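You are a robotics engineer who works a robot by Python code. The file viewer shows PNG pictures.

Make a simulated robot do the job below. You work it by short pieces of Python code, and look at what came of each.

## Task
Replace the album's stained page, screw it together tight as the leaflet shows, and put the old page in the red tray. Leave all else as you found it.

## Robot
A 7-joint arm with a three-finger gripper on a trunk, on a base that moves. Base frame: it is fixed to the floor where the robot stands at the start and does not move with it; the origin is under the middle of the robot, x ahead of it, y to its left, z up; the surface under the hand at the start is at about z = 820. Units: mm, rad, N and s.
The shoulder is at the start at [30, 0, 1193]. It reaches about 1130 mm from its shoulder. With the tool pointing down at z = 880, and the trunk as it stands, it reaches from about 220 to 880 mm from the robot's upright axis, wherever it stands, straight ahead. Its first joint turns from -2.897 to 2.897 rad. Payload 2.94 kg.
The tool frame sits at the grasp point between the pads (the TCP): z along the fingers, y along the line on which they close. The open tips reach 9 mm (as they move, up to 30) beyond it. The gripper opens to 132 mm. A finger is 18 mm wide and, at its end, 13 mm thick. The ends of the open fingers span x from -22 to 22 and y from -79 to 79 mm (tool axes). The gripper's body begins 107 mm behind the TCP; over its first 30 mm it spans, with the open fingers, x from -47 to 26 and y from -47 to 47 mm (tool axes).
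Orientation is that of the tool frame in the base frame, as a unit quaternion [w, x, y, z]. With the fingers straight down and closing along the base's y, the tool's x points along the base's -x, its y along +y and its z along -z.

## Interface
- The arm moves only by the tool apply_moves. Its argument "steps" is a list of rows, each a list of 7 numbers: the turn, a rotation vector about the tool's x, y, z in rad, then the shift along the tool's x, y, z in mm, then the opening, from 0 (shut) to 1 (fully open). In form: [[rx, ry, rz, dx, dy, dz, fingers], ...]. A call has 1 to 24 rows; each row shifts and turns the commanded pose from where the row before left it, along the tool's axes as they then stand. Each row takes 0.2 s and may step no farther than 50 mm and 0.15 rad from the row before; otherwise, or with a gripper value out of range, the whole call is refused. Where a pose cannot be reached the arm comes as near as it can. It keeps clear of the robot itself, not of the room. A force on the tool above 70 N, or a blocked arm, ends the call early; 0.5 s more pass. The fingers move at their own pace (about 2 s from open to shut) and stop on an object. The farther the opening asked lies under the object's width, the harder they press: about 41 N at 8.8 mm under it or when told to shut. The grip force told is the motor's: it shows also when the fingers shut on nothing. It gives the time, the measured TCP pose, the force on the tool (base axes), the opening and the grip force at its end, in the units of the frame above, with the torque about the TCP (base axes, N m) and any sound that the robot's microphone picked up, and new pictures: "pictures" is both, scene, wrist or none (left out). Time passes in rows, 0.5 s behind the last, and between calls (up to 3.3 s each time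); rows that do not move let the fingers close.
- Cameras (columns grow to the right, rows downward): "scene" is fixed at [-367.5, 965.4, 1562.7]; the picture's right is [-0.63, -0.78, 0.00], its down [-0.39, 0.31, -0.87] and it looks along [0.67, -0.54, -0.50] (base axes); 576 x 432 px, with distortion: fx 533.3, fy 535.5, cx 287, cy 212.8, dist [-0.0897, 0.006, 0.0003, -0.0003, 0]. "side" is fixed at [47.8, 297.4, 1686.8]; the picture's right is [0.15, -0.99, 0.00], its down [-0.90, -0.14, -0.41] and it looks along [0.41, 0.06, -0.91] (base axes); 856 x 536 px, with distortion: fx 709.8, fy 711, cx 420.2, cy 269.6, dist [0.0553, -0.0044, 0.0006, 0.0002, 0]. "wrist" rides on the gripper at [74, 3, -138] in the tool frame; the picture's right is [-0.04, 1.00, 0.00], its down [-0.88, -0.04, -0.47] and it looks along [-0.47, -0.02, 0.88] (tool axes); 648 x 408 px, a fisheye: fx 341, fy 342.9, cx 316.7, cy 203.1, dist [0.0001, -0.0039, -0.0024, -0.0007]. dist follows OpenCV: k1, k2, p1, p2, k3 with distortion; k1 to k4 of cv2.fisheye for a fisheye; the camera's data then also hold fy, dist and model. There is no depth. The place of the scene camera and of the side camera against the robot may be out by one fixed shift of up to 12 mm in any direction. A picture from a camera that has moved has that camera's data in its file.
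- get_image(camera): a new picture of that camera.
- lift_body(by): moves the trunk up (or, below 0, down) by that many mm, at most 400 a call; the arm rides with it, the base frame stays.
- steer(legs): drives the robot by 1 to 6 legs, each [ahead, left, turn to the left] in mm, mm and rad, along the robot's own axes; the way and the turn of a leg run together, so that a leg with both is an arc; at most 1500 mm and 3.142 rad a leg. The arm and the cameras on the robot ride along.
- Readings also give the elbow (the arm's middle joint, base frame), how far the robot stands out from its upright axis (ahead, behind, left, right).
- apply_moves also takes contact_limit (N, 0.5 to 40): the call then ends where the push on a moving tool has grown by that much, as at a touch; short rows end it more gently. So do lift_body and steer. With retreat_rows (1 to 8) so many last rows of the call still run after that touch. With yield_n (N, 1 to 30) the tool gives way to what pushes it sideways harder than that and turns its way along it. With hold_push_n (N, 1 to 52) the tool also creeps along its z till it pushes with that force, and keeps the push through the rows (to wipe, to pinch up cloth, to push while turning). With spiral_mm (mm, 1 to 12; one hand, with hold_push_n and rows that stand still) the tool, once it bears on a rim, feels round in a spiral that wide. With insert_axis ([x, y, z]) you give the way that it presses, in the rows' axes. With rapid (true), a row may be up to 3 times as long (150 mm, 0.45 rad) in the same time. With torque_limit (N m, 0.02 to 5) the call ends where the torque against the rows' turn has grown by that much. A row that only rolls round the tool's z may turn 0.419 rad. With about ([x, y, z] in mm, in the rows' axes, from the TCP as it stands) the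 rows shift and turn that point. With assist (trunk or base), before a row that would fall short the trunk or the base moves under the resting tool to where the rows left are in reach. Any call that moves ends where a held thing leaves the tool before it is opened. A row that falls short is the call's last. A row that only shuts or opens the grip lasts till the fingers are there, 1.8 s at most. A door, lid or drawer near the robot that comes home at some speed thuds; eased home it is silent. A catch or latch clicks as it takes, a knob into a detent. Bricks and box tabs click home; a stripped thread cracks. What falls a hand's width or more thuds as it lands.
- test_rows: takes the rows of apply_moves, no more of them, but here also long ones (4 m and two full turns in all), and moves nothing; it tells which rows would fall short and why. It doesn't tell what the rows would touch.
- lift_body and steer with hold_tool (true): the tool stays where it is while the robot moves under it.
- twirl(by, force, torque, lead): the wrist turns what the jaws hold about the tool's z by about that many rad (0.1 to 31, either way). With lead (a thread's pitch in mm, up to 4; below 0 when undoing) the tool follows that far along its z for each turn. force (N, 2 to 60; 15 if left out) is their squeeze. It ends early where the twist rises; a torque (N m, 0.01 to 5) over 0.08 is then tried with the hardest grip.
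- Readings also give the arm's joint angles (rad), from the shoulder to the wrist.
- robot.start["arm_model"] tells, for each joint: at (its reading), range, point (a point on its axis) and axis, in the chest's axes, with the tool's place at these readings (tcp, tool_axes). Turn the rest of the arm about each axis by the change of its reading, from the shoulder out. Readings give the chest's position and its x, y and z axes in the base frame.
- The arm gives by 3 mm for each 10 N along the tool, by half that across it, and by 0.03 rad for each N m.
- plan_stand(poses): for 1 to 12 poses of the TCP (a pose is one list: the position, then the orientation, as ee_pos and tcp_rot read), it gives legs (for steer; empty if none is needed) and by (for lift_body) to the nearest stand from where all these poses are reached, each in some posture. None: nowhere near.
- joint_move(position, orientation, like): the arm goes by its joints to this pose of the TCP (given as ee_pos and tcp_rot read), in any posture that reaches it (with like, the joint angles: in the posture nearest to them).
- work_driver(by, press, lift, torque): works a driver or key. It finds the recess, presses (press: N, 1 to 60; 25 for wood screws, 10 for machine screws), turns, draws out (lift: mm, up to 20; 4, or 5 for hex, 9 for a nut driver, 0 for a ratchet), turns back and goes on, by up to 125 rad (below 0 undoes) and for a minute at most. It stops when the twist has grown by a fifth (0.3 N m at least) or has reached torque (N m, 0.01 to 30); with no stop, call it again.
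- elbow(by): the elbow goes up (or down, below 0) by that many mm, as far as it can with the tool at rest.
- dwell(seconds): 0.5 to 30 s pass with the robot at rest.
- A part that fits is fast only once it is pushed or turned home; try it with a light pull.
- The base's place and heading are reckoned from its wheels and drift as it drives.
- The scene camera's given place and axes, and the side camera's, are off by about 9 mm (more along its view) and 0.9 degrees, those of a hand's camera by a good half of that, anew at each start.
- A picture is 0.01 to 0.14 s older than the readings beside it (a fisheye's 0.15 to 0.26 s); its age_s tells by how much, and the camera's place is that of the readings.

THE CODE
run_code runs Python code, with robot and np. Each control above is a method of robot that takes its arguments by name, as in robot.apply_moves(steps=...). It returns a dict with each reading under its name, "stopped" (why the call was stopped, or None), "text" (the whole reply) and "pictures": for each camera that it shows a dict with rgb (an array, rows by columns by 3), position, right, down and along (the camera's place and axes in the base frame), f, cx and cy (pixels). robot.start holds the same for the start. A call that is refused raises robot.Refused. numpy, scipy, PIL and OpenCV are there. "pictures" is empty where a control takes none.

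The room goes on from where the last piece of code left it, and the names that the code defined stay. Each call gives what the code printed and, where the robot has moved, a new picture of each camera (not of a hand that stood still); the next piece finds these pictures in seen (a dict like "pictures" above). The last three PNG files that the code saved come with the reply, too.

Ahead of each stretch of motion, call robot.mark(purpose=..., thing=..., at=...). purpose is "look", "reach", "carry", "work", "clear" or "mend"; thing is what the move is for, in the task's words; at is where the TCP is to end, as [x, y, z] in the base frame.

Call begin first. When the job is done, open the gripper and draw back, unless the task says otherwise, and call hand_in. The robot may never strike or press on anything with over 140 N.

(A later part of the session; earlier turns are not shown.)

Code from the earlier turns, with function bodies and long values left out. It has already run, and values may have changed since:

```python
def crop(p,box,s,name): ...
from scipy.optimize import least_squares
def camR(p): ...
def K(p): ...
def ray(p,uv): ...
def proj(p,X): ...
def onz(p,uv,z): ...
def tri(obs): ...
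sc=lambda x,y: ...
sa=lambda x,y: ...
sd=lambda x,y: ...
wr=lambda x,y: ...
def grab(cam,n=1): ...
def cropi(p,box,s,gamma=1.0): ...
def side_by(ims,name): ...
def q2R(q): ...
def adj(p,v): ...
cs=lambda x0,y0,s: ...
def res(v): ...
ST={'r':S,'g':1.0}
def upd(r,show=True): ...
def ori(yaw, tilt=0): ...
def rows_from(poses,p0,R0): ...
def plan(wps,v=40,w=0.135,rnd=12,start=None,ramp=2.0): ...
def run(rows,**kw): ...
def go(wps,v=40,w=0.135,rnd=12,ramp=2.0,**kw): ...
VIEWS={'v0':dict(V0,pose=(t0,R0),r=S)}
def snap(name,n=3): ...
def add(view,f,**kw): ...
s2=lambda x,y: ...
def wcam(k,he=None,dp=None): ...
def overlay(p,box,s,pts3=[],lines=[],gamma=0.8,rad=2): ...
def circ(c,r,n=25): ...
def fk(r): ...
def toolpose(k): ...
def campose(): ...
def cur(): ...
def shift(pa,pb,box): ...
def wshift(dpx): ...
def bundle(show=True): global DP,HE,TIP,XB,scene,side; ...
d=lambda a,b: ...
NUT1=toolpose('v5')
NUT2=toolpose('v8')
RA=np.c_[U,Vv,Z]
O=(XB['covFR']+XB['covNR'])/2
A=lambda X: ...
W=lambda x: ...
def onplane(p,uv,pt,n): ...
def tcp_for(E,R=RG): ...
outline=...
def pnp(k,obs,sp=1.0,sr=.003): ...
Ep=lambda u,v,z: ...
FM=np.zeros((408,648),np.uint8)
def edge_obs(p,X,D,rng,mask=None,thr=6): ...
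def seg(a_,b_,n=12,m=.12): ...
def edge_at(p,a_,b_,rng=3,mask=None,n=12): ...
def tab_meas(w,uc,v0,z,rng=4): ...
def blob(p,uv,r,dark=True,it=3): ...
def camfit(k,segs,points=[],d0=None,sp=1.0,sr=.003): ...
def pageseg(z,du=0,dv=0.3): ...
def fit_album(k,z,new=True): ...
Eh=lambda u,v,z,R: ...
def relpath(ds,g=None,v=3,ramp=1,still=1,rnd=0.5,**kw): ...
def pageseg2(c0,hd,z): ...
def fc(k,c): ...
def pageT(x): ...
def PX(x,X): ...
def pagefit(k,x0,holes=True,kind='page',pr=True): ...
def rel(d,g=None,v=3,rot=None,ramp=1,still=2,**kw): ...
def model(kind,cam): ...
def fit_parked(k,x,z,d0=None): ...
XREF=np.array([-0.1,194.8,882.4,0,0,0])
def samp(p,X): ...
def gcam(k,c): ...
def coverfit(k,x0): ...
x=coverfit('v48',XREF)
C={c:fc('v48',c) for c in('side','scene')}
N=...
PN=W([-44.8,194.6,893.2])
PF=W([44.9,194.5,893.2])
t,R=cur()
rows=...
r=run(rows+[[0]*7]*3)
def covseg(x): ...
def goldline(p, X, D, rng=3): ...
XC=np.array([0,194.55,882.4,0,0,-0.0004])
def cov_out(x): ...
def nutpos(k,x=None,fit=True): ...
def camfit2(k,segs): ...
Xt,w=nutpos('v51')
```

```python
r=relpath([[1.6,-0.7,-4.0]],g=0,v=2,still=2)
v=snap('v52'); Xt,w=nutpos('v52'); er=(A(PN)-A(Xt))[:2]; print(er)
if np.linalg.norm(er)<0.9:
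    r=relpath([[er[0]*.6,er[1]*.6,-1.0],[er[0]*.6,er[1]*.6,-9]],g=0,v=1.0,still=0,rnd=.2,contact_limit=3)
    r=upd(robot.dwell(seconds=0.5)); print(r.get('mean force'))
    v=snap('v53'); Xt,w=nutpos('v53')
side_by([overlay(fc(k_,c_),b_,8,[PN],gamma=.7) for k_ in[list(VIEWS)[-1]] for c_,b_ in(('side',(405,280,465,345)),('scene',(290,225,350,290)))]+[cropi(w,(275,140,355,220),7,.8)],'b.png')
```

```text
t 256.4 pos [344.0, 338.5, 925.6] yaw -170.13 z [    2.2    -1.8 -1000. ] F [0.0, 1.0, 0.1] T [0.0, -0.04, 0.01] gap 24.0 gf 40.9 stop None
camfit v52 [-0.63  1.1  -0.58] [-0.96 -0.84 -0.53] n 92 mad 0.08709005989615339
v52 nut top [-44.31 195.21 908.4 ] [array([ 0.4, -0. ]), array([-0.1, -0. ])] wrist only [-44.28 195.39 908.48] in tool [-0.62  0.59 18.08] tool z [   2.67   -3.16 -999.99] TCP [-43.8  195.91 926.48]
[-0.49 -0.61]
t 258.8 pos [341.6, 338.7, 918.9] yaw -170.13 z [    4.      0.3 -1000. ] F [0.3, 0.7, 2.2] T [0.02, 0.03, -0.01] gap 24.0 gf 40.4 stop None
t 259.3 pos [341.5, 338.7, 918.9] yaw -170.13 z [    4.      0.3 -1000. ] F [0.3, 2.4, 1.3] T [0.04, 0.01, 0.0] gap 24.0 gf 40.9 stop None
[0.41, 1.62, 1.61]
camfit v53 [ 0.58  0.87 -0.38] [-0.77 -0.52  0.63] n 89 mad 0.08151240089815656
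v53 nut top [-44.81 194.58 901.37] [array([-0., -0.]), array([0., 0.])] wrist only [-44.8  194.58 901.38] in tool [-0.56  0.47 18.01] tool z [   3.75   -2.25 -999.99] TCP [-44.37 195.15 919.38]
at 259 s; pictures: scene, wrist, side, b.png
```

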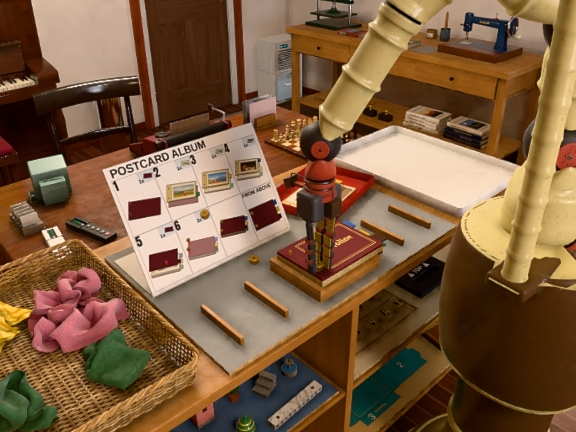

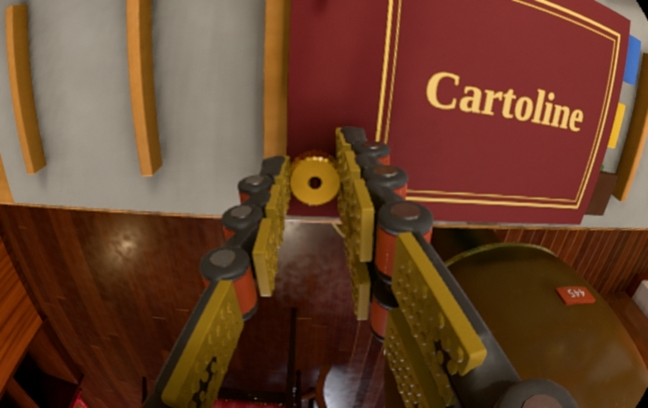

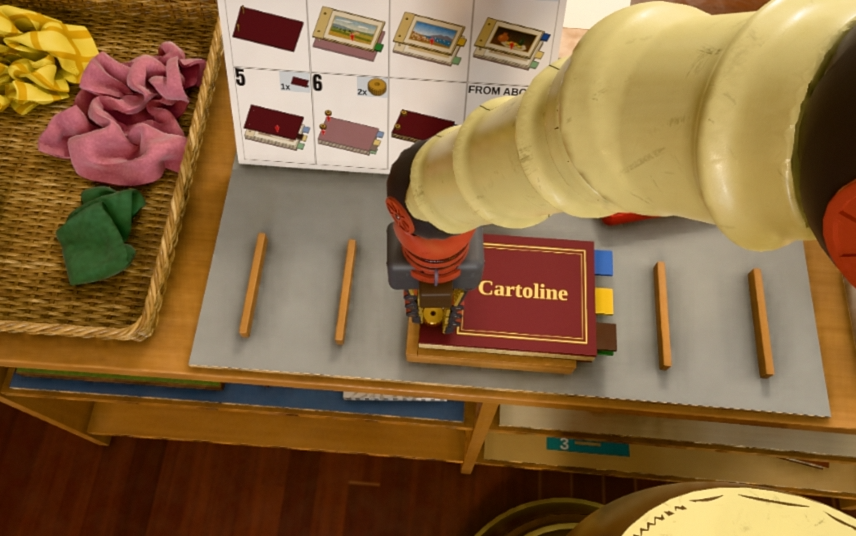

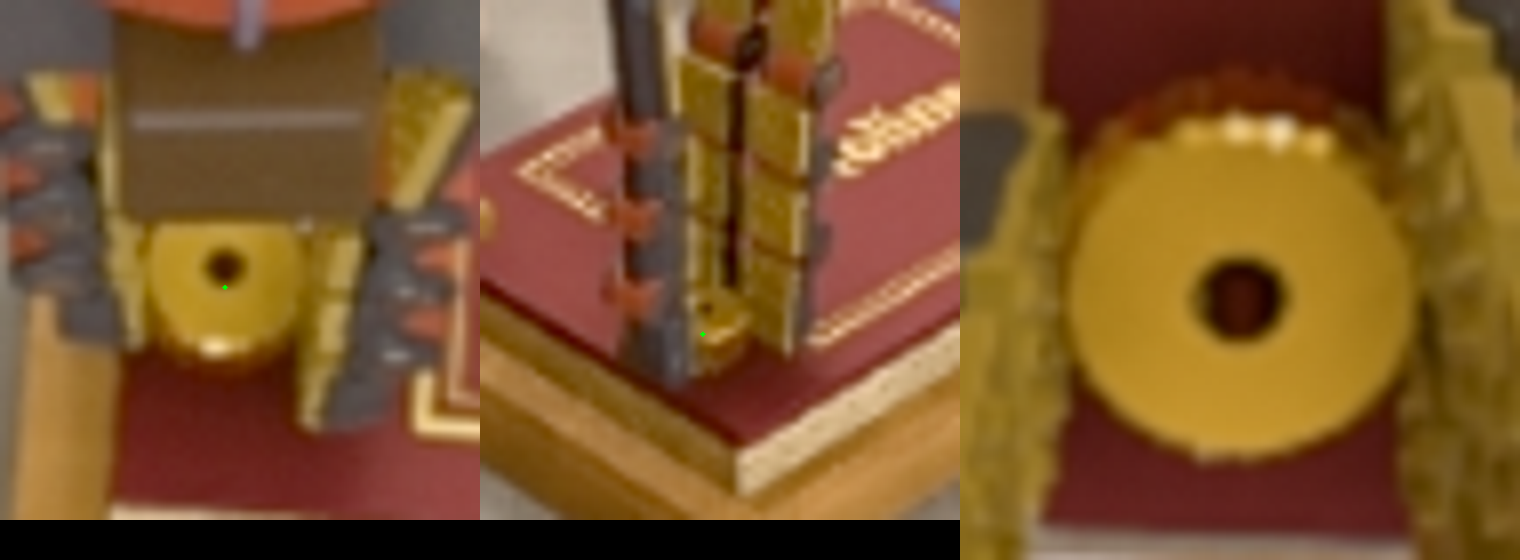

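```python
robot.mark(purpose='work',thing='near nut: screw it down tight',at=[PN[0],PN[1],915.5])
r=run([[0,0,0.2,0,0,0,0]]+[[0,0,0.37,0,0,0,0]]*13+[[0,0,0.2,0,0,0,0]]+[[0]*7]*2,hold_push_n=4,torque_limit=0.2); print(r['text'])
v=snap('v54'); w=camfit2('v54',cov_out(XC)+covseg(XC)); t,R=w['tool']; hb=blob(w,(314.7,181),11); print(A(t),hb,A(onz(w,hb,t[2]-18)))
print(A(O+wshift(shift(VIEWS['v49']['side'],v['side'],(500,278,572,305))[0])))
side_by([overlay(fc('v54',c_),b_,8,[PN],gamma=.7) for c_,b_ in(('side',(405,280,465,345)),('scene',(290,225,350,290)))]+[cropi(w,(275,140,355,220),7,.8)],'b.png')
```

```text
t 263.3 pos [342.7, 339.7, 917.2] yaw -108.96 z [    2.6     6.7 -1000. ] F [-0.2, 1.9, 4.8] T [0.0, -0.01, 0.03] gap 24.0 gf 41.3 stop None
time: 263.3
ee_pos: [342.7, 339.7, 917.2]
tcp_rot: [-0.002, 0.814, 0.581, 0.003]
force: [-0.2, 1.9, 4.8]
mean force: [-0.1, 1.49, 4.24]
wrist_torque: [0.0, -0.01, 0.03]
finger_gap: 24.0
grasp_force: 41.3
joint angles: [-0.824, 0.073, 0.817, 1.738, 0.007, 0.503, 2.719]
elbow: [180.0, 158.7, 1527.6]
joints allow a turn about the tool's z of: [0.175, -5.585]
trunk travel left (down, up): [-257.0, 283.0]
robot x, y, heading: [0.3, -3.0, -0.002]
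stands out: [408.0, 270.0, 431.0, 270.0]
chest position: [2.3, 3.5, 1196.2]
chest axes: [[1.0, -0.0001, -0.0025], [0.0001, 1.0, -0.0034], [0.0025, 0.0034, 1.0]]
camfit v54 [ 0.79 -2.22 -1.58] [-9.97  0.76  5.2 ] n 68 mad 0.08482545186709275
[-42.51 193.37 917.66] [314.55 182.1 ] [-42.25 192.74 899.66]
[0.44 0.18 0.  ]
at 263 s; pictures: scene, wrist, side, b.png
```

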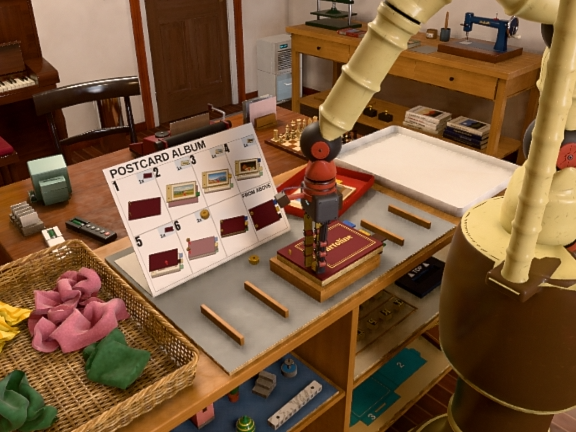

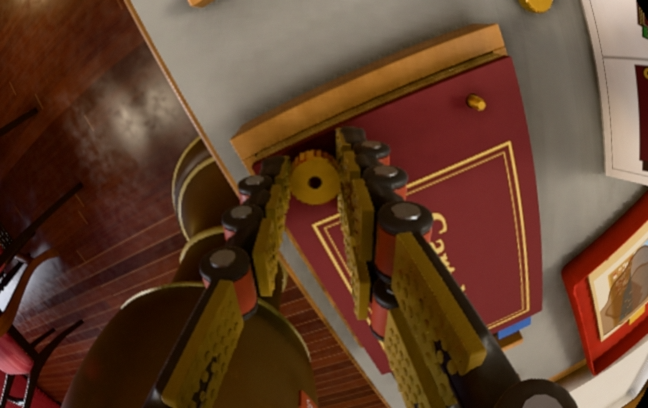

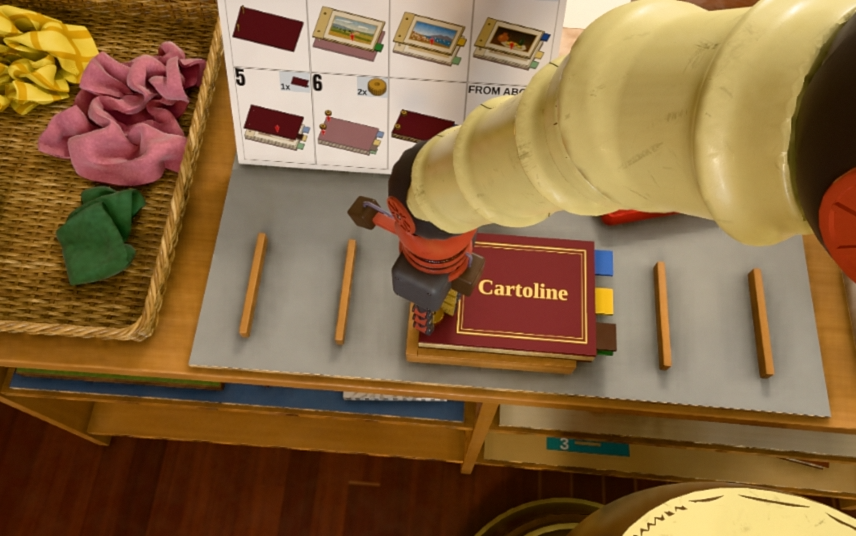

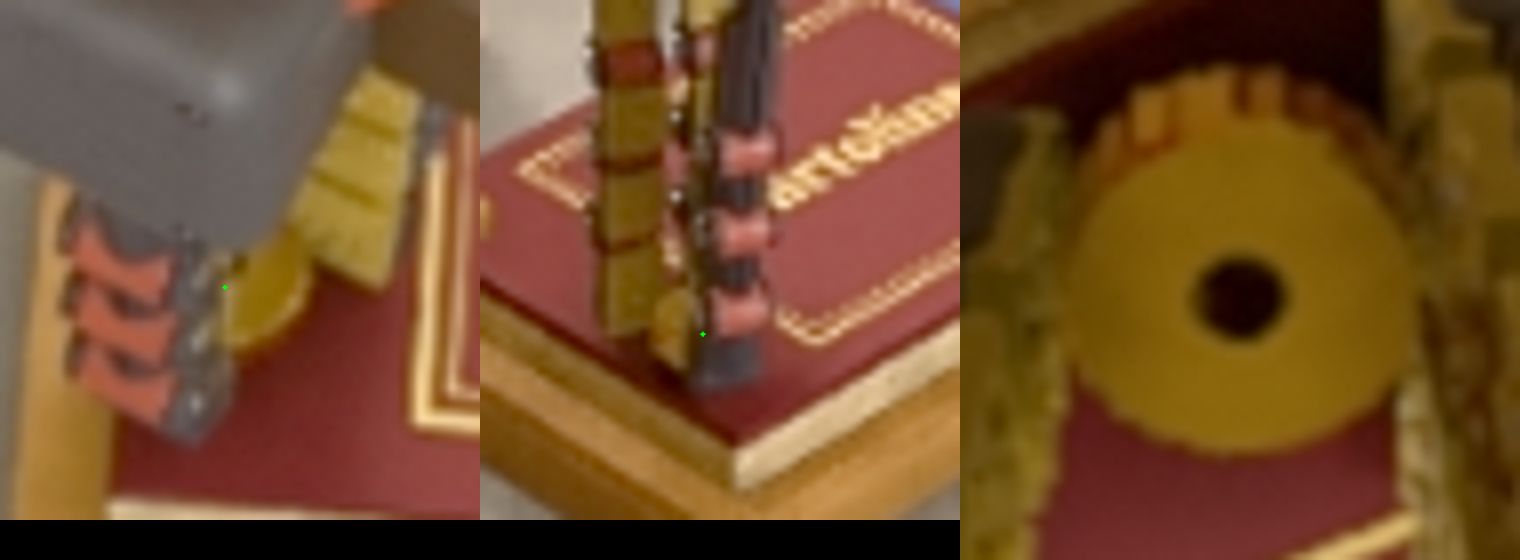

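```python
r=upd(robot.twirl(by=31,force=20,torque=0.4,lead=1.0)); print(r['text']); ST['g']=r['finger_gap']/132
v=snap('v55'); w=wcam('v55'); t,R=w['tool']; hb=blob(w,(314.7,181),11); print(A(t),hb,A(onz(w,hb,897.4)))
print(A(O+wshift(shift(VIEWS['v49']['side'],v['side'],(500,278,572,305))[0])))
side_by([overlay(fc('v55',c_),b_,8,[PN],gamma=.7) for c_,b_ in(('side',(405,280,465,345)),('scene',(290,225,350,290)))]+[cropi(w,(275,140,355,220),7,.8)],'b.png')
```

```text
t 325.4 pos [343.3, 338.4, 914.0] yaw 95.68 z [    1.3     1.5 -1000. ] F [-0.2, 0.2, -0.1] T [0.0, -0.02, 0.03] gap 36.3 gf 0.0 stop it turns too hard, or the strokes slip, at about 0.36 N m
time: 325.4
ee_pos: [343.3, 338.4, 914.0]
tcp_rot: [-0.001, 0.741, -0.671, 0.0]
force: [-0.2, 0.2, -0.1]
mean force: [-0.33, -0.14, -0.56]
wrist_torque: [0.0, -0.02, 0.03]
finger_gap: 36.3
grasp_force: 0.0
joint angles: [-0.826, 0.134, 0.737, 1.791, -0.003, 0.475, -0.841]
elbow: [183.2, 168.7, 1530.8]
trunk travel left (down, up): [-261.0, 279.0]
robot x, y, heading: [0.3, -3.0, -0.002]
stands out: [408.0, 270.0, 405.0, 270.0]
chest position: [2.7, 3.6, 1196.1]
chest axes: [[1.0, 0.0, -0.0029], [0.0, 1.0, -0.0035], [0.0029, 0.0035, 1.0]]
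fingers rolled: 20.281
strokes: 10
stopped: it turns too hard, or the strokes slip, at about 0.36 N m
[-43.98 195.49 913.75] [314.81 182.24] [-44.55 195.23 897.4 ]
[-0.23  0.38  0.  ]
at 325 s; pictures: scene, wrist, side, b.png
```

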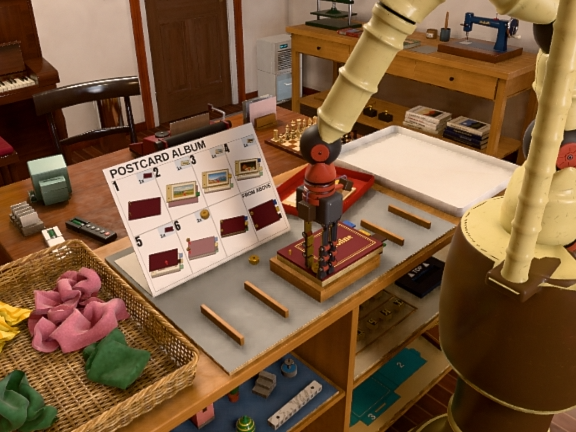

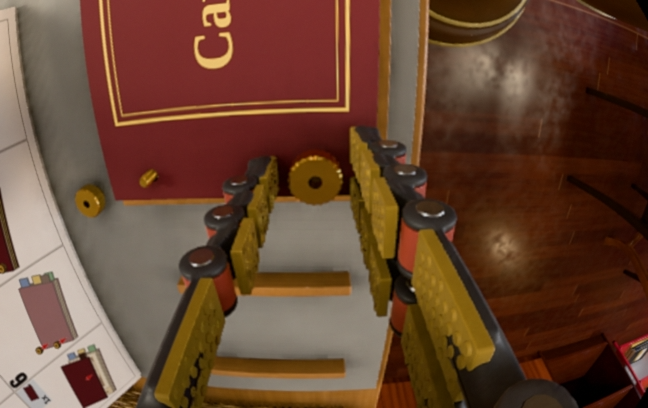

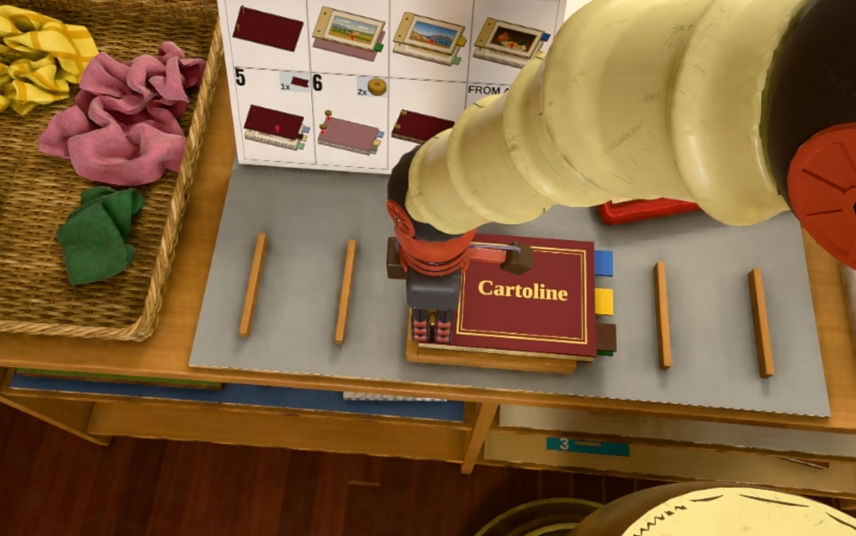

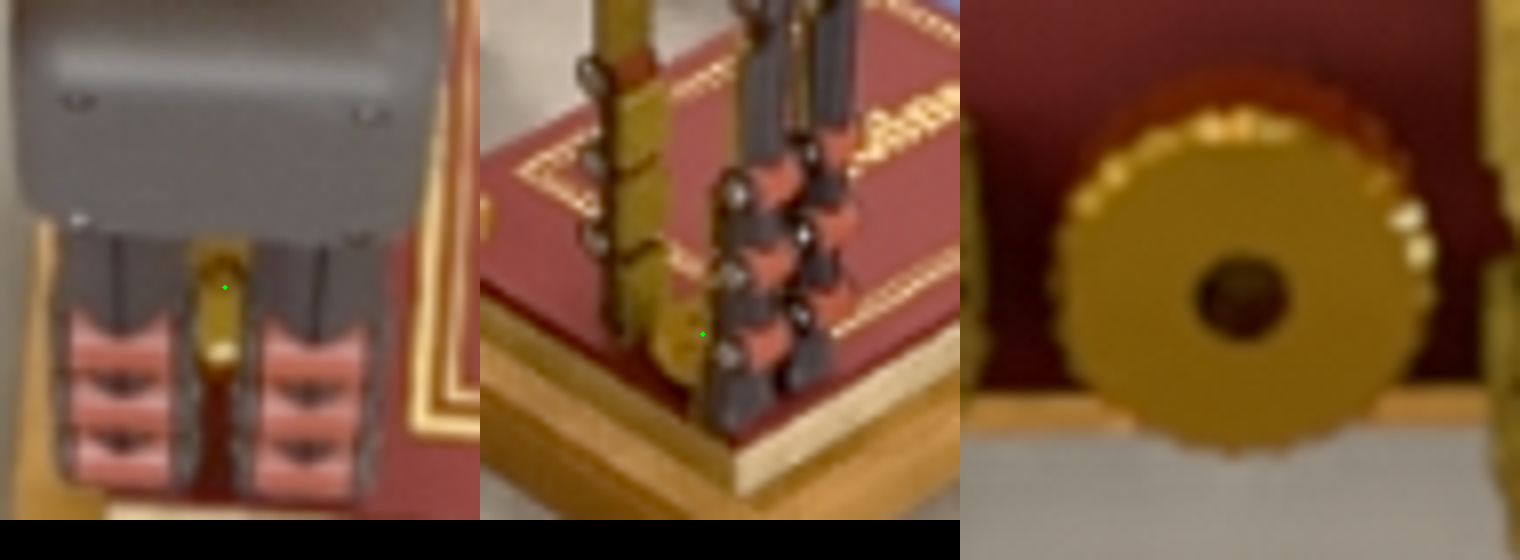

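```python
t,R=cur(); n1=np.array([517.5,389.0])
robot.mark(purpose='reach',thing='second nut on the mat',at=[n1[0],n1[1],863.5])
rows,_=plan([(t+[0,0,36],None,None),(np.r_[n1,948],ori(95),40/132),(np.r_[n1,882],ori(95),None)],v=36,rnd=8,ramp=3)
r=run(rows+[[0]*6+[40/132]]*2); v=snap('v56'); w=wcam('v56')
t,R=w['tool']; hb=blob(w,proj(w,np.r_[n1,845]),11); N=onz(w,hb,845); print(hb,N,t,R.T@(N-t))
def nut3(k,X):
    o=[(fc(k,c),blob(fc(k,c),proj(fc(k,c),X),4 if c=='side' else 2.2)) for c in('side','scene')]; return A(tri(o)[0])
print('near nut at start',nut3('v0',W([-44.7,194.7,897.5])),'now',nut3('v56',W([-44.7,194.7,897.5])))
XC=coverfit('v56',XREF)
side_by([cropi(VIEWS[k]['scene'],(295,250,345,300),14,.7) for k in('v5','v56')],'b.png')
```

```text
t 328.1 pos [517.3, 388.6, 881.8] yaw 95.27 z [   -3.      2.7 -1000. ] F [-0.5, 0.6, -0.2] T [0.01, 0.01, 0.01] gap 40.4 gf 0.0 stop None
[311.4  163.86] [518.91 389.51 845.  ] [517.83 389.75 883.47] [ 0.43 -1.2  38.46]
near nut at start [-44.17 194.7  897.5 ] now [-44.25 195.06 897.8 ]
v56 cover holes mid [  0.52 194.91 882.26] rot [-0.75 -0.05 -6.29] rms 0.10
at 328 s; pictures: scene, wrist, side, b.png
```

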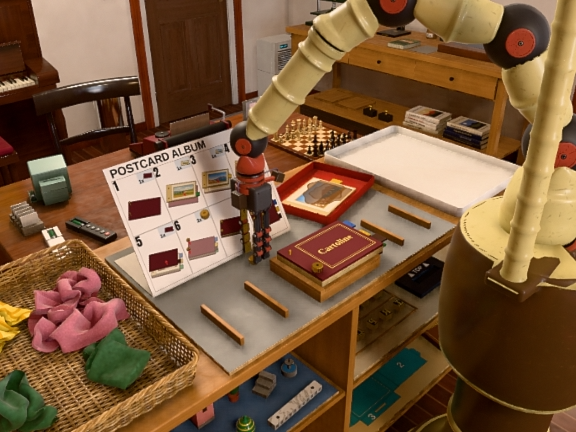

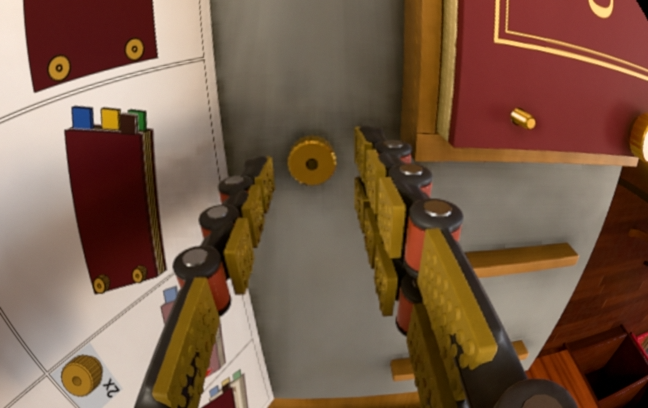

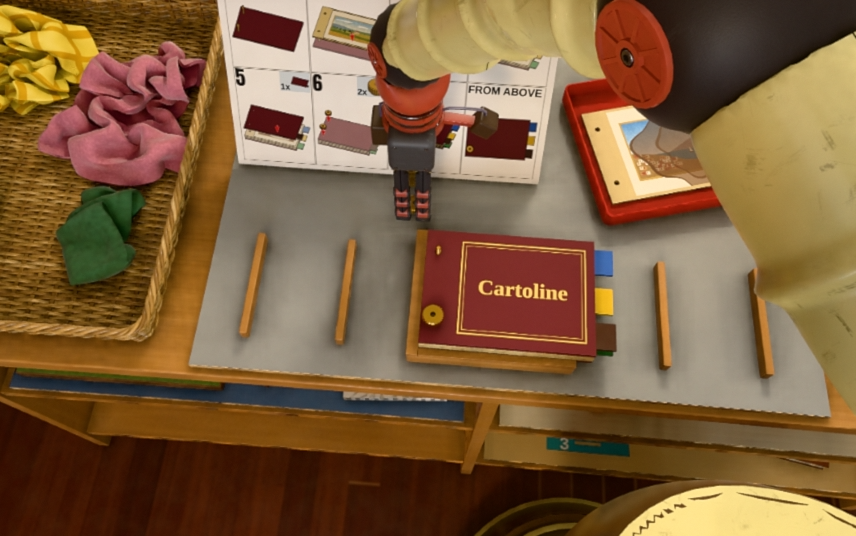

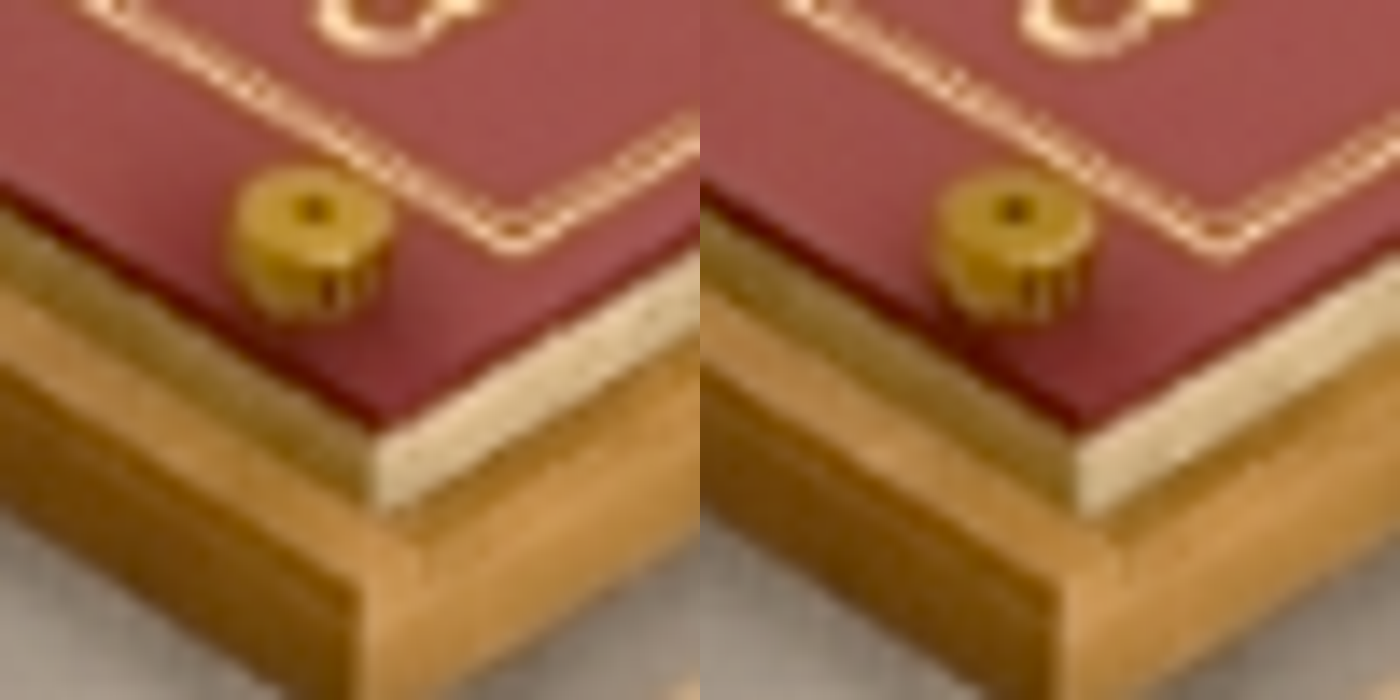

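```python
PF=PX(XC,[44.85,0,0])[0]; PF[2]=893.2
ww=camfit2('v56',[cov_out(XC)[1]]*2+covseg(XC)); pb=blob(ww,proj(ww,PF),6,dark=False); print('post by cover',A(PF),'by wrist',A(onz(ww,pb,893.2)))
overlay(ww,(500,95,555,145),12,[PF],[circ(PF,2.1)]).save('a.png')
rows,_=plan([(np.r_[N[0]-0.7,N[1],864.4],ori(95),34/132)],v=8,start=(t,R),ramp=1.5)
r=run(rows+[[0]*7,[0]*7]); v=snap('v57'); w=wcam('v57'); print(w['tool'][0],blob(w,(315,180),11))
robot.mark(purpose='carry',thing='nut: onto the far post',at=[PF[0],PF[1],920])
t,R=cur()
rows,_=plan([(t+[0,0,30],None,0),(t+[-8,-4,88],ori(112),0),(np.r_[PF[:2],950],ori(180),0),(np.r_[PF[:2],932],ori(188),0)],v=32,rnd=7,ramp=3)
r=run(rows+[[0]*7]*3); print(r['joint angles'],r.get('mean force'))
v=snap('v58'); Xt,w=nutpos('v58')
side_by([overlay(fc('v58',c_),b_,8,[PF],gamma=.7) for c_,b_ in(('side',(408,212,468,277)),('scene',(262,208,322,273)))]+[cropi(w,(275,140,355,220),7,.8)],'b.png')
```

```text
camfit v56 [-0.16 -0.67 -1.27] [-0.03  1.03 -0.99] n 66 mad 0.10314049690495035
post by cover [ 45.37 194.63 893.2 ] by wrist [ 46.48 194.02 893.2 ]
t 330.5 pos [518.4, 388.9, 862.1] yaw 95.11 z [    5.7     0.3 -1000. ] F [-0.3, 0.4, 1.8] T [0.0, -0.03, 0.0] gap 24.1 gf 40.6 stop None
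[516.41 390.75 863.03] [314.36 180.4 ]
t 334.4 pos [432.6, 343.0, 930.8] yaw -172.43 z [    0.5    -8.  -1000. ] F [-0.3, -0.2, -0.3] T [0.01, 0.0, 0.01] gap 24.1 gf 40.7 stop None
[-0.707, 0.244, 0.66, 1.634, -0.009, 0.602, -2.56] [0.05, 0.12, -0.39]
camfit v58 [ 0.29 -1.01  0.29] [-0.04 -2.04 -1.65] n 84 mad 0.11933061347629587
v58 nut top [ 45.87 191.69 913.82] [array([-0.,  0.]), array([0., 0.])] wrist only [ 45.74 191.67 913.53] in tool [ 0.58  0.39 17.71] tool z [   1.75   -8.24 -999.96] TCP [ 45.24 192.2  931.53]
at 334 s; pictures: scene, wrist, side, a.png, b.png
```

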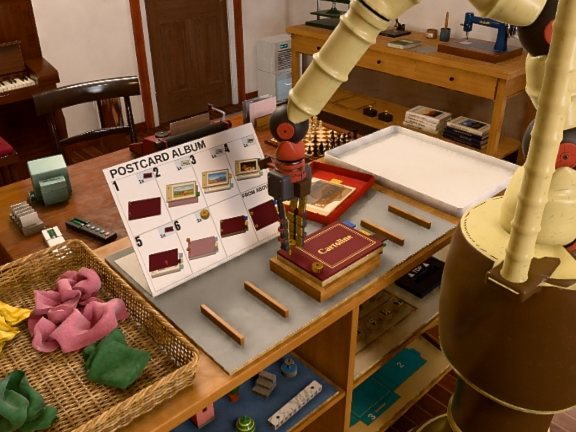

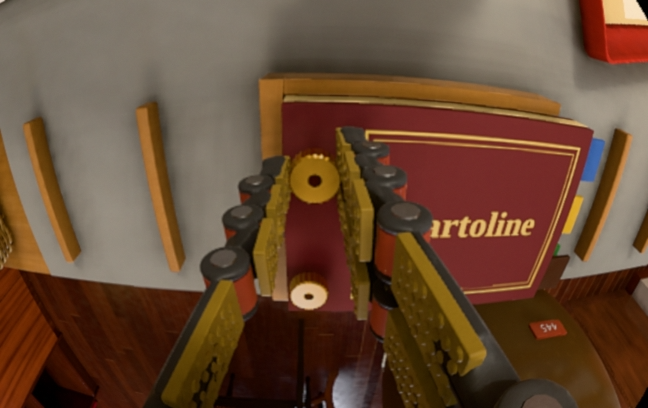

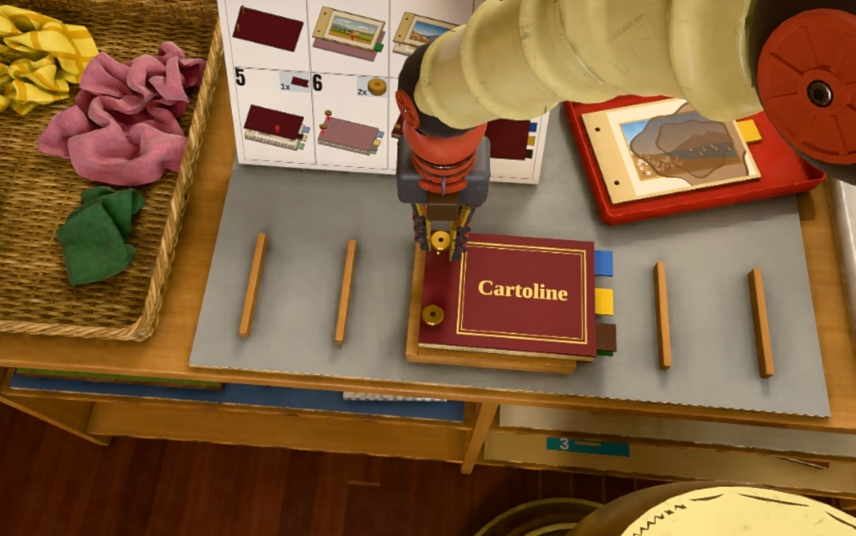

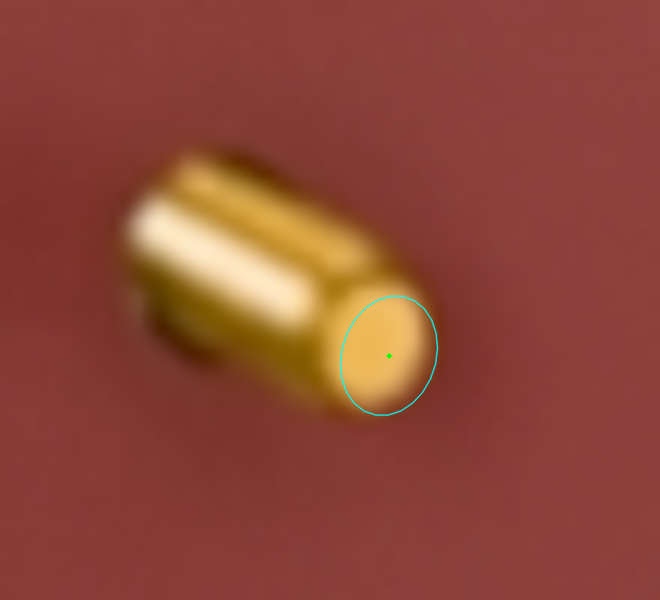

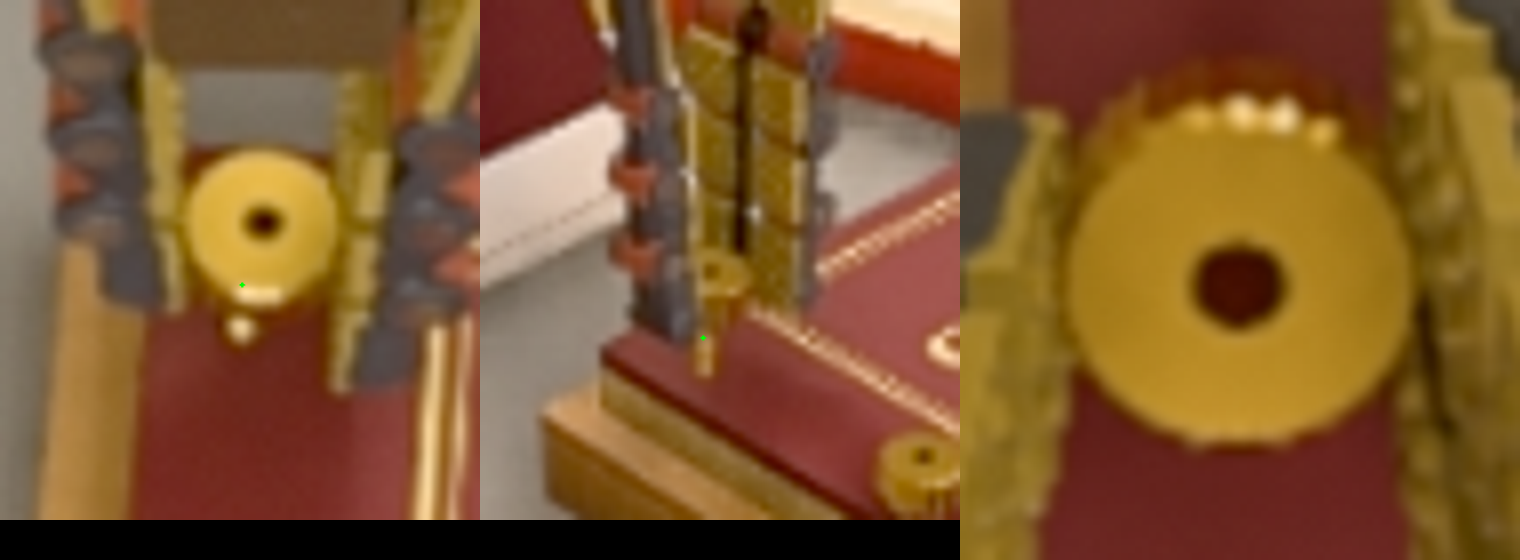

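```python
PF=W([45.6,194.5,893.2])
r=relpath([[-0.1,2.2,-3.8]],g=0,v=2,still=2)
v=snap('v59'); Xt,w=nutpos('v59'); er=(A(PF)-A(Xt))[:2]; print(er)
if np.linalg.norm(er)<1.0:
    r=relpath([[er[0]*.6,er[1]*.6,-0.8],[er[0]*.6,er[1]*.6,899.8-Xt[2]]],g=0,v=1.0,still=0,rnd=.2,contact_limit=3)
    r=upd(robot.dwell(seconds=0.5)); print(r.get('mean force'))
    v=snap('v60'); Xt,w=nutpos('v60')
k_=list(VIEWS)[-1]
side_by([overlay(fc(k_,c_),b_,8,[PF],gamma=.7) for c_,b_ in(('side',(408,212,468,277)),('scene',(262,208,322,273)))]+[cropi(w,(275,140,355,220),7,.8)],'b.png')
```

```text
t 335.7 pos [433.4, 346.4, 927.6] yaw -172.43 z [    0.5    -8.  -1000. ] F [0.4, -0.2, 0.1] T [0.01, -0.03, 0.01] gap 24.1 gf 41.4 stop None
camfit v59 [ 0.01 -0.2  -0.49] [ 4.02 -1.22 -2.47] n 85 mad 0.1070768819349367
v59 nut top [ 46.17 194.72 909.72] [array([-0.3,  0. ]), array([0.1, 0. ])] wrist only [ 46.2  194.57 909.77] in tool [ 0.42  0.24 18.06] tool z [   0.93   -5.   -999.99] TCP [ 45.73 195.03 927.77]
[-0.57 -0.22]
t 338.1 pos [432.0, 344.7, 918.7] yaw -172.43 z [    0.3    -4.  -1000. ] F [0.7, 1.1, 2.5] T [0.05, 0.07, 0.02] gap 24.1 gf 41.0 stop None
t 338.6 pos [432.0, 344.6, 918.7] yaw -172.43 z [    0.3    -4.  -1000. ] F [1.2, 2.0, 2.1] T [0.03, 0.05, -0.01] gap 24.1 gf 41.0 stop None
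[0.01, 1.22, 1.61]
camfit v60 [-0.03 -1.58 -0.27] [ 1.32 -1.7  -3.58] n 85 mad 0.1100806269917375
v60 nut top [ 45.6  194.49 901.39] [array([-0.8,  0. ]), array([0.3, 0. ])] wrist only [ 45.4  194.11 900.95] in tool [ 0.59  0.11 17.56] tool z [   0.27   -4.47 -999.99] TCP [ 45.   194.64 918.95]
at 339 s; pictures: scene, wrist, side, b.png
```

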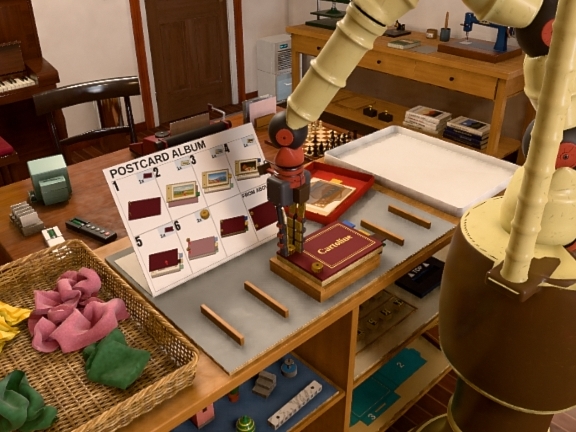

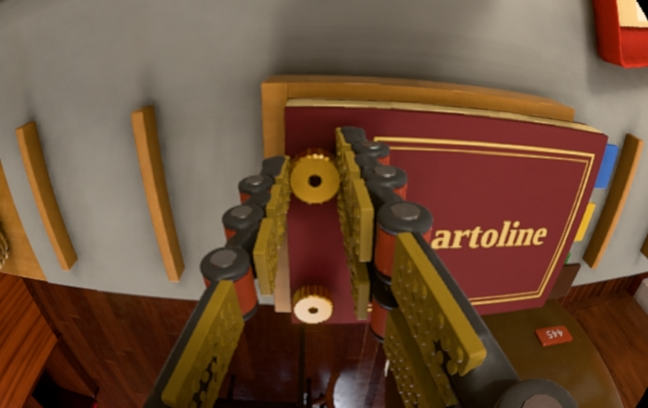

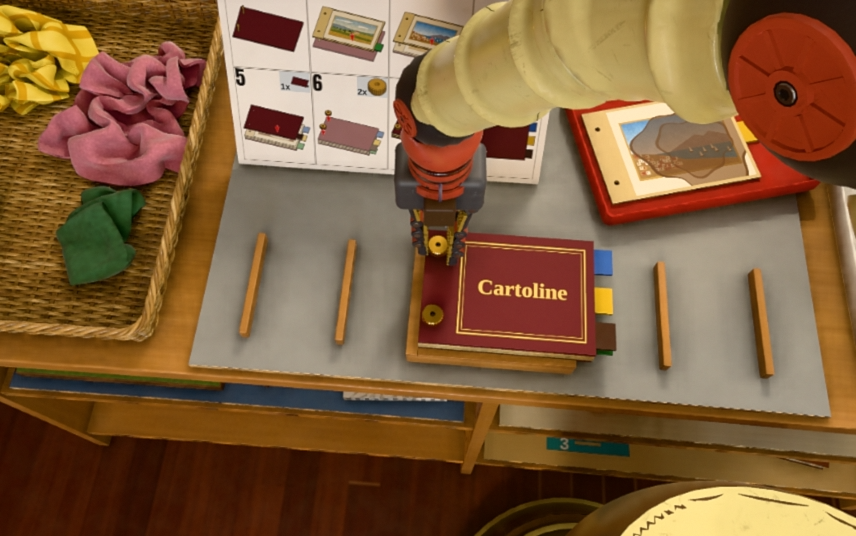

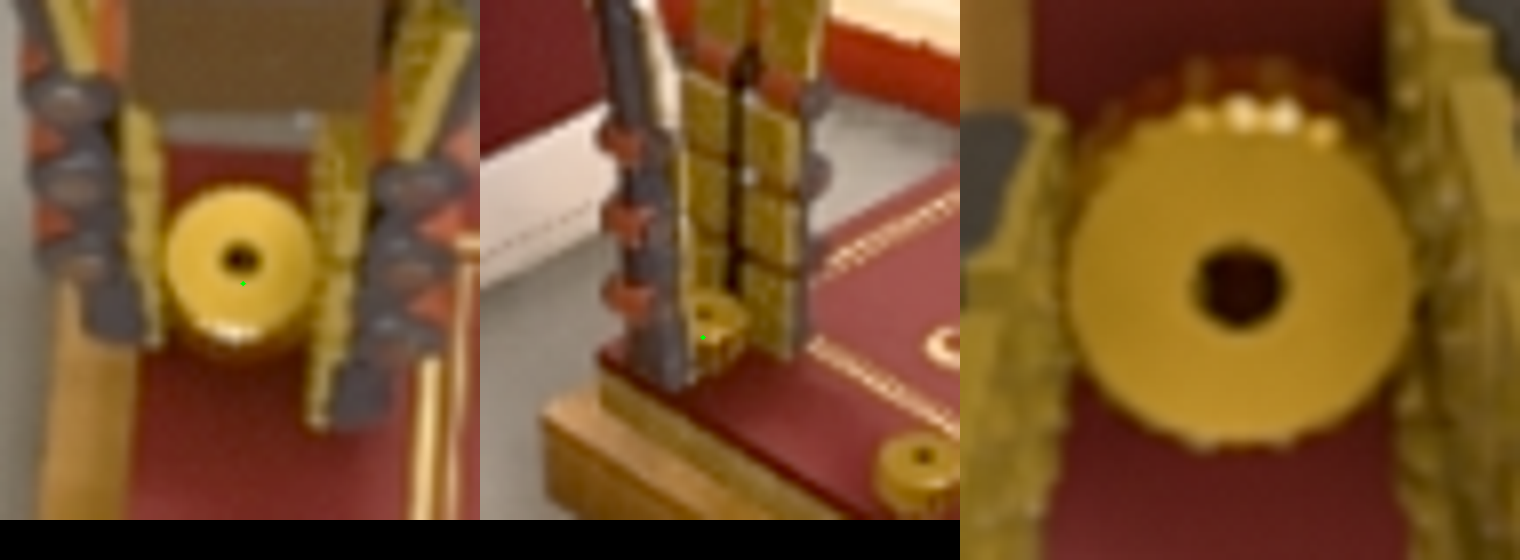

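```python
robot.mark(purpose='work',thing='far nut: screw it down tight',at=[PF[0],PF[1],915])
r=run([[0,0,0.2,0,0,0,0]]+[[0,0,0.37,0,0,0,0]]*13+[[0,0,0.2,0,0,0,0]],hold_push_n=4,torque_limit=0.2); print(cur()[0])
if r['stopped'] is None:
    r=upd(robot.twirl(by=31,force=20,torque=0.4,lead=0.9)); print(r['text']); ST['g']=r['finger_gap']/132
v=snap('v61'); w=wcam('v61'); t,R=w['tool']; hb=blob(w,(314.7,181),11); print(A(t),hb,A(onz(w,hb,897.4)))
side_by([overlay(fc('v61',c_),b_,8,[PF],gamma=.7) for c_,b_ in(('side',(408,212,468,277)),('scene',(262,208,322,273)))]+[cropi(w,(275,140,355,220),7,.8)],'b.png')
```

```text
t 342.4 pos [431.8, 346.4, 917.3] yaw -110.52 z [   -3.8    -5.1 -1000. ] F [-0.9, 0.2, 2.0] T [0.05, -0.04, 0.0] gap 24.1 gf 41.3 stop None
[431.04 345.32 918.23]
t 400.2 pos [430.6, 346.6, 912.1] yaw -22.37 z [   -5.1    -5.1 -1000. ] F [-0.2, 0.7, 1.5] T [0.01, 0.0, 0.01] gap 35.3 gf 0.0 stop the twist at the wrist rose to the torque asked for
time: 400.2
ee_pos: [430.6, 346.6, 912.1]
tcp_rot: [-0.002, 0.194, 0.981, -0.003]
force: [-0.2, 0.7, 1.5]
mean force: [-0.34, -0.72, -0.05]
wrist_torque: [0.01, 0.0, 0.01]
finger_gap: 35.3
grasp_force: 0.0
joint angles: [-0.71, 0.283, 0.66, 1.63, -0.003, 0.571, 1.105]
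elbow: [231.1, 176.4, 1509.9]
trunk travel left (down, up): [-261.0, 279.0]
robot x, y, heading: [0.3, -3.0, -0.002]
stands out: [499.0, 270.0, 412.0, 270.0]
chest position: [4.3, 5.1, 1196.3]
chest axes: [[1.0, 0.0, -0.0038], [0.0, 1.0, -0.0037], [0.0038, 0.0037, 1.0]]
fingers rolled: 20.246
strokes: 9
stopped: the twist at the wrist rose to the torque asked for
[ 44.89 195.33 912.  ] [312.85 183.39] [ 44.24 195.25 897.4 ]
at 400 s; pictures: scene, wrist, side, b.png
```

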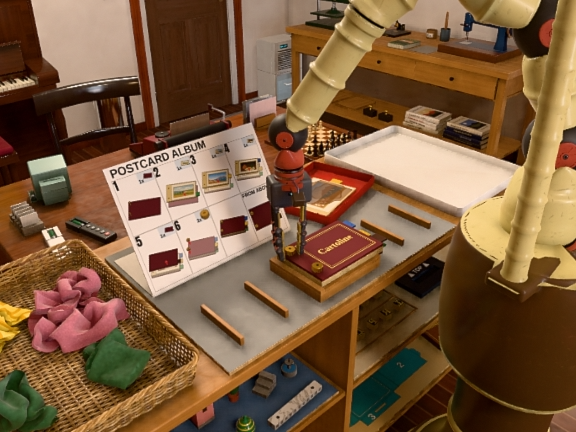

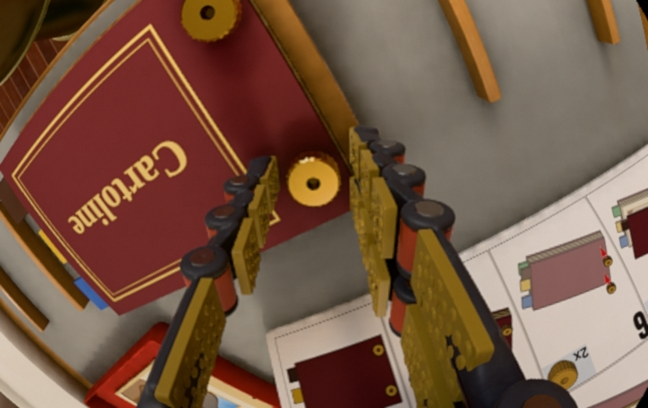

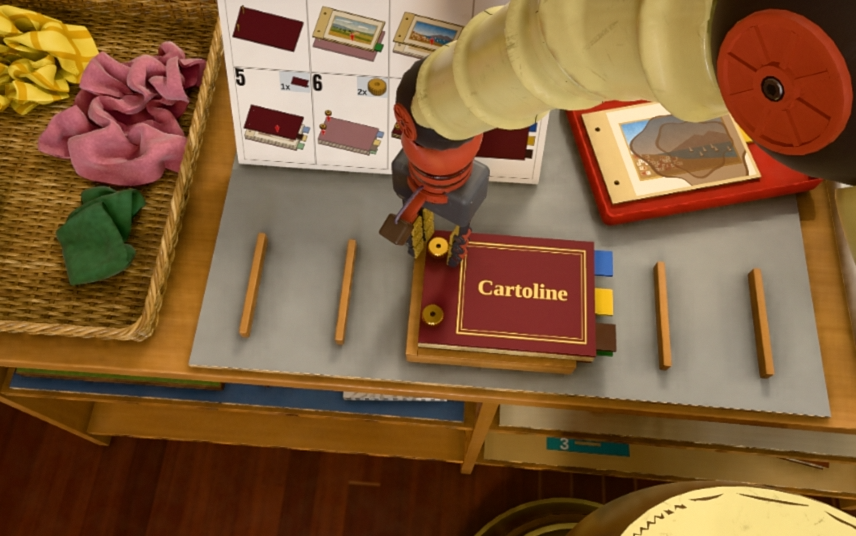

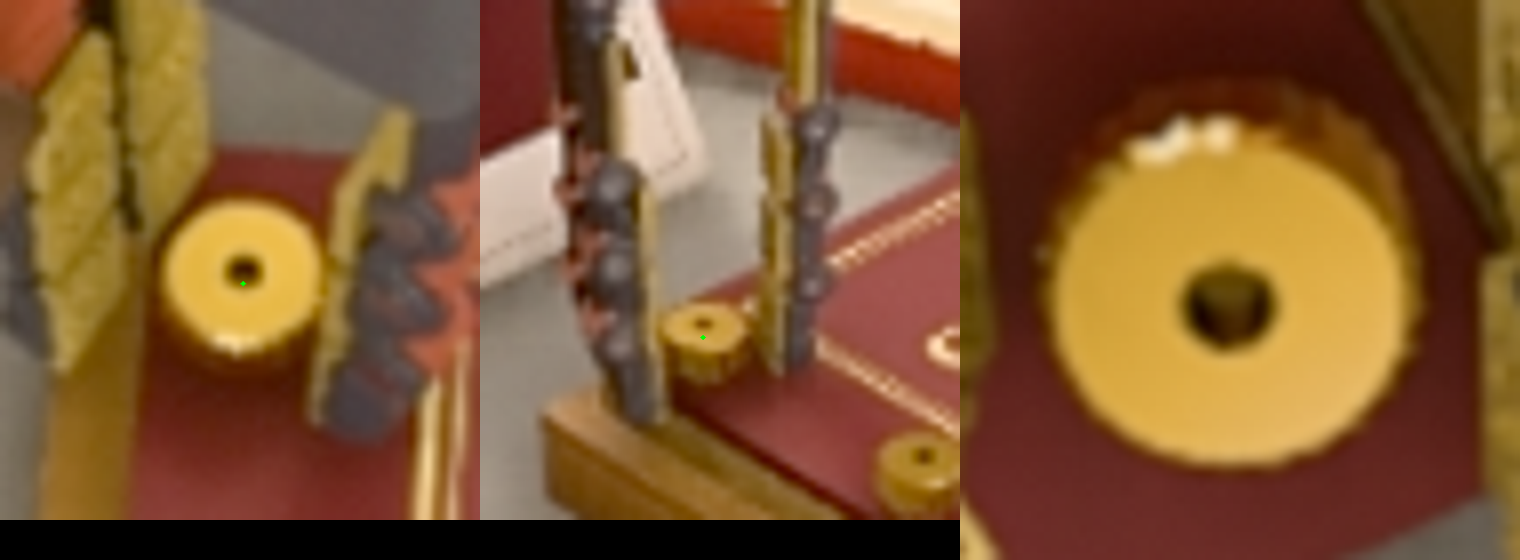

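```python
t,R=cur(); end=np.array([440,300,1050.])
robot.mark(purpose='clear',thing='finished album',at=list(end))
rows,_=plan([(t+[0,0,30],None,None),(end,None,1.0)],v=25,rnd=8,ramp=3)
r=run(rows+[[0]*6+[1.0]]*4); v=snap('v62')
for nm,X in(('near',W([-44.7,194.9,897.5])),('far',W([45.2,194.5,897.5]))): print(nm,'start',nut3('v0',X),'now',nut3('v62',X),'v61',nut3('v61',X))
coverfit('v62',XREF)
side_by([cropi(VIEWS[k]['scene'],(262,205,395,310),5.8,.8) for k in('v0','v62')],'a.png')
side_by([cropi(VIEWS[k]['side'],(395,220,635,385),3.2,.8) for k in('v0','v62')],'b.png')
for nm,c_,box in(('leaflet','scene',(105,150,200,260)),('basket','scene',(20,260,190,400)),('red tray','scene',(350,170,378,200)),('white tray','scene',(330,125,440,165))):
    print(nm,shift(VIEWS['v1'][c_],v[c_],box))
```

```text
t 402.8 pos [439.5, 298.6, 1050.3] yaw -22.48 z [   -7.4    -6.7 -1000. ] F [0.3, 0.7, -0.8] T [0.03, 0.04, -0.01] gap 131.9 gf 0.0 stop None
near start [-44.17 194.7  897.5 ] now [-44.21 195.2  897.92] v61 [-44.09 194.99 897.72]
far start [ 44.59 194.31 898.3 ] now [ 45.25 194.4  898.  ] v61 [ 45.43 194.45 897.72]
v62 cover holes mid [  0.71 195.08 882.28] rot [-0.13 -0.3  -7.66] rms 0.13
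leaflet (array([-0.01, -0.01]), 1.0)
basket (array([-0.03, -0.02]), 0.999)
red tray (array([ 0.65, -0.  ]), 0.94)
white tray (array([ 0.11, -0.07]), 0.959)
at 403 s; pictures: scene, wrist, side, a.png, b.png
```

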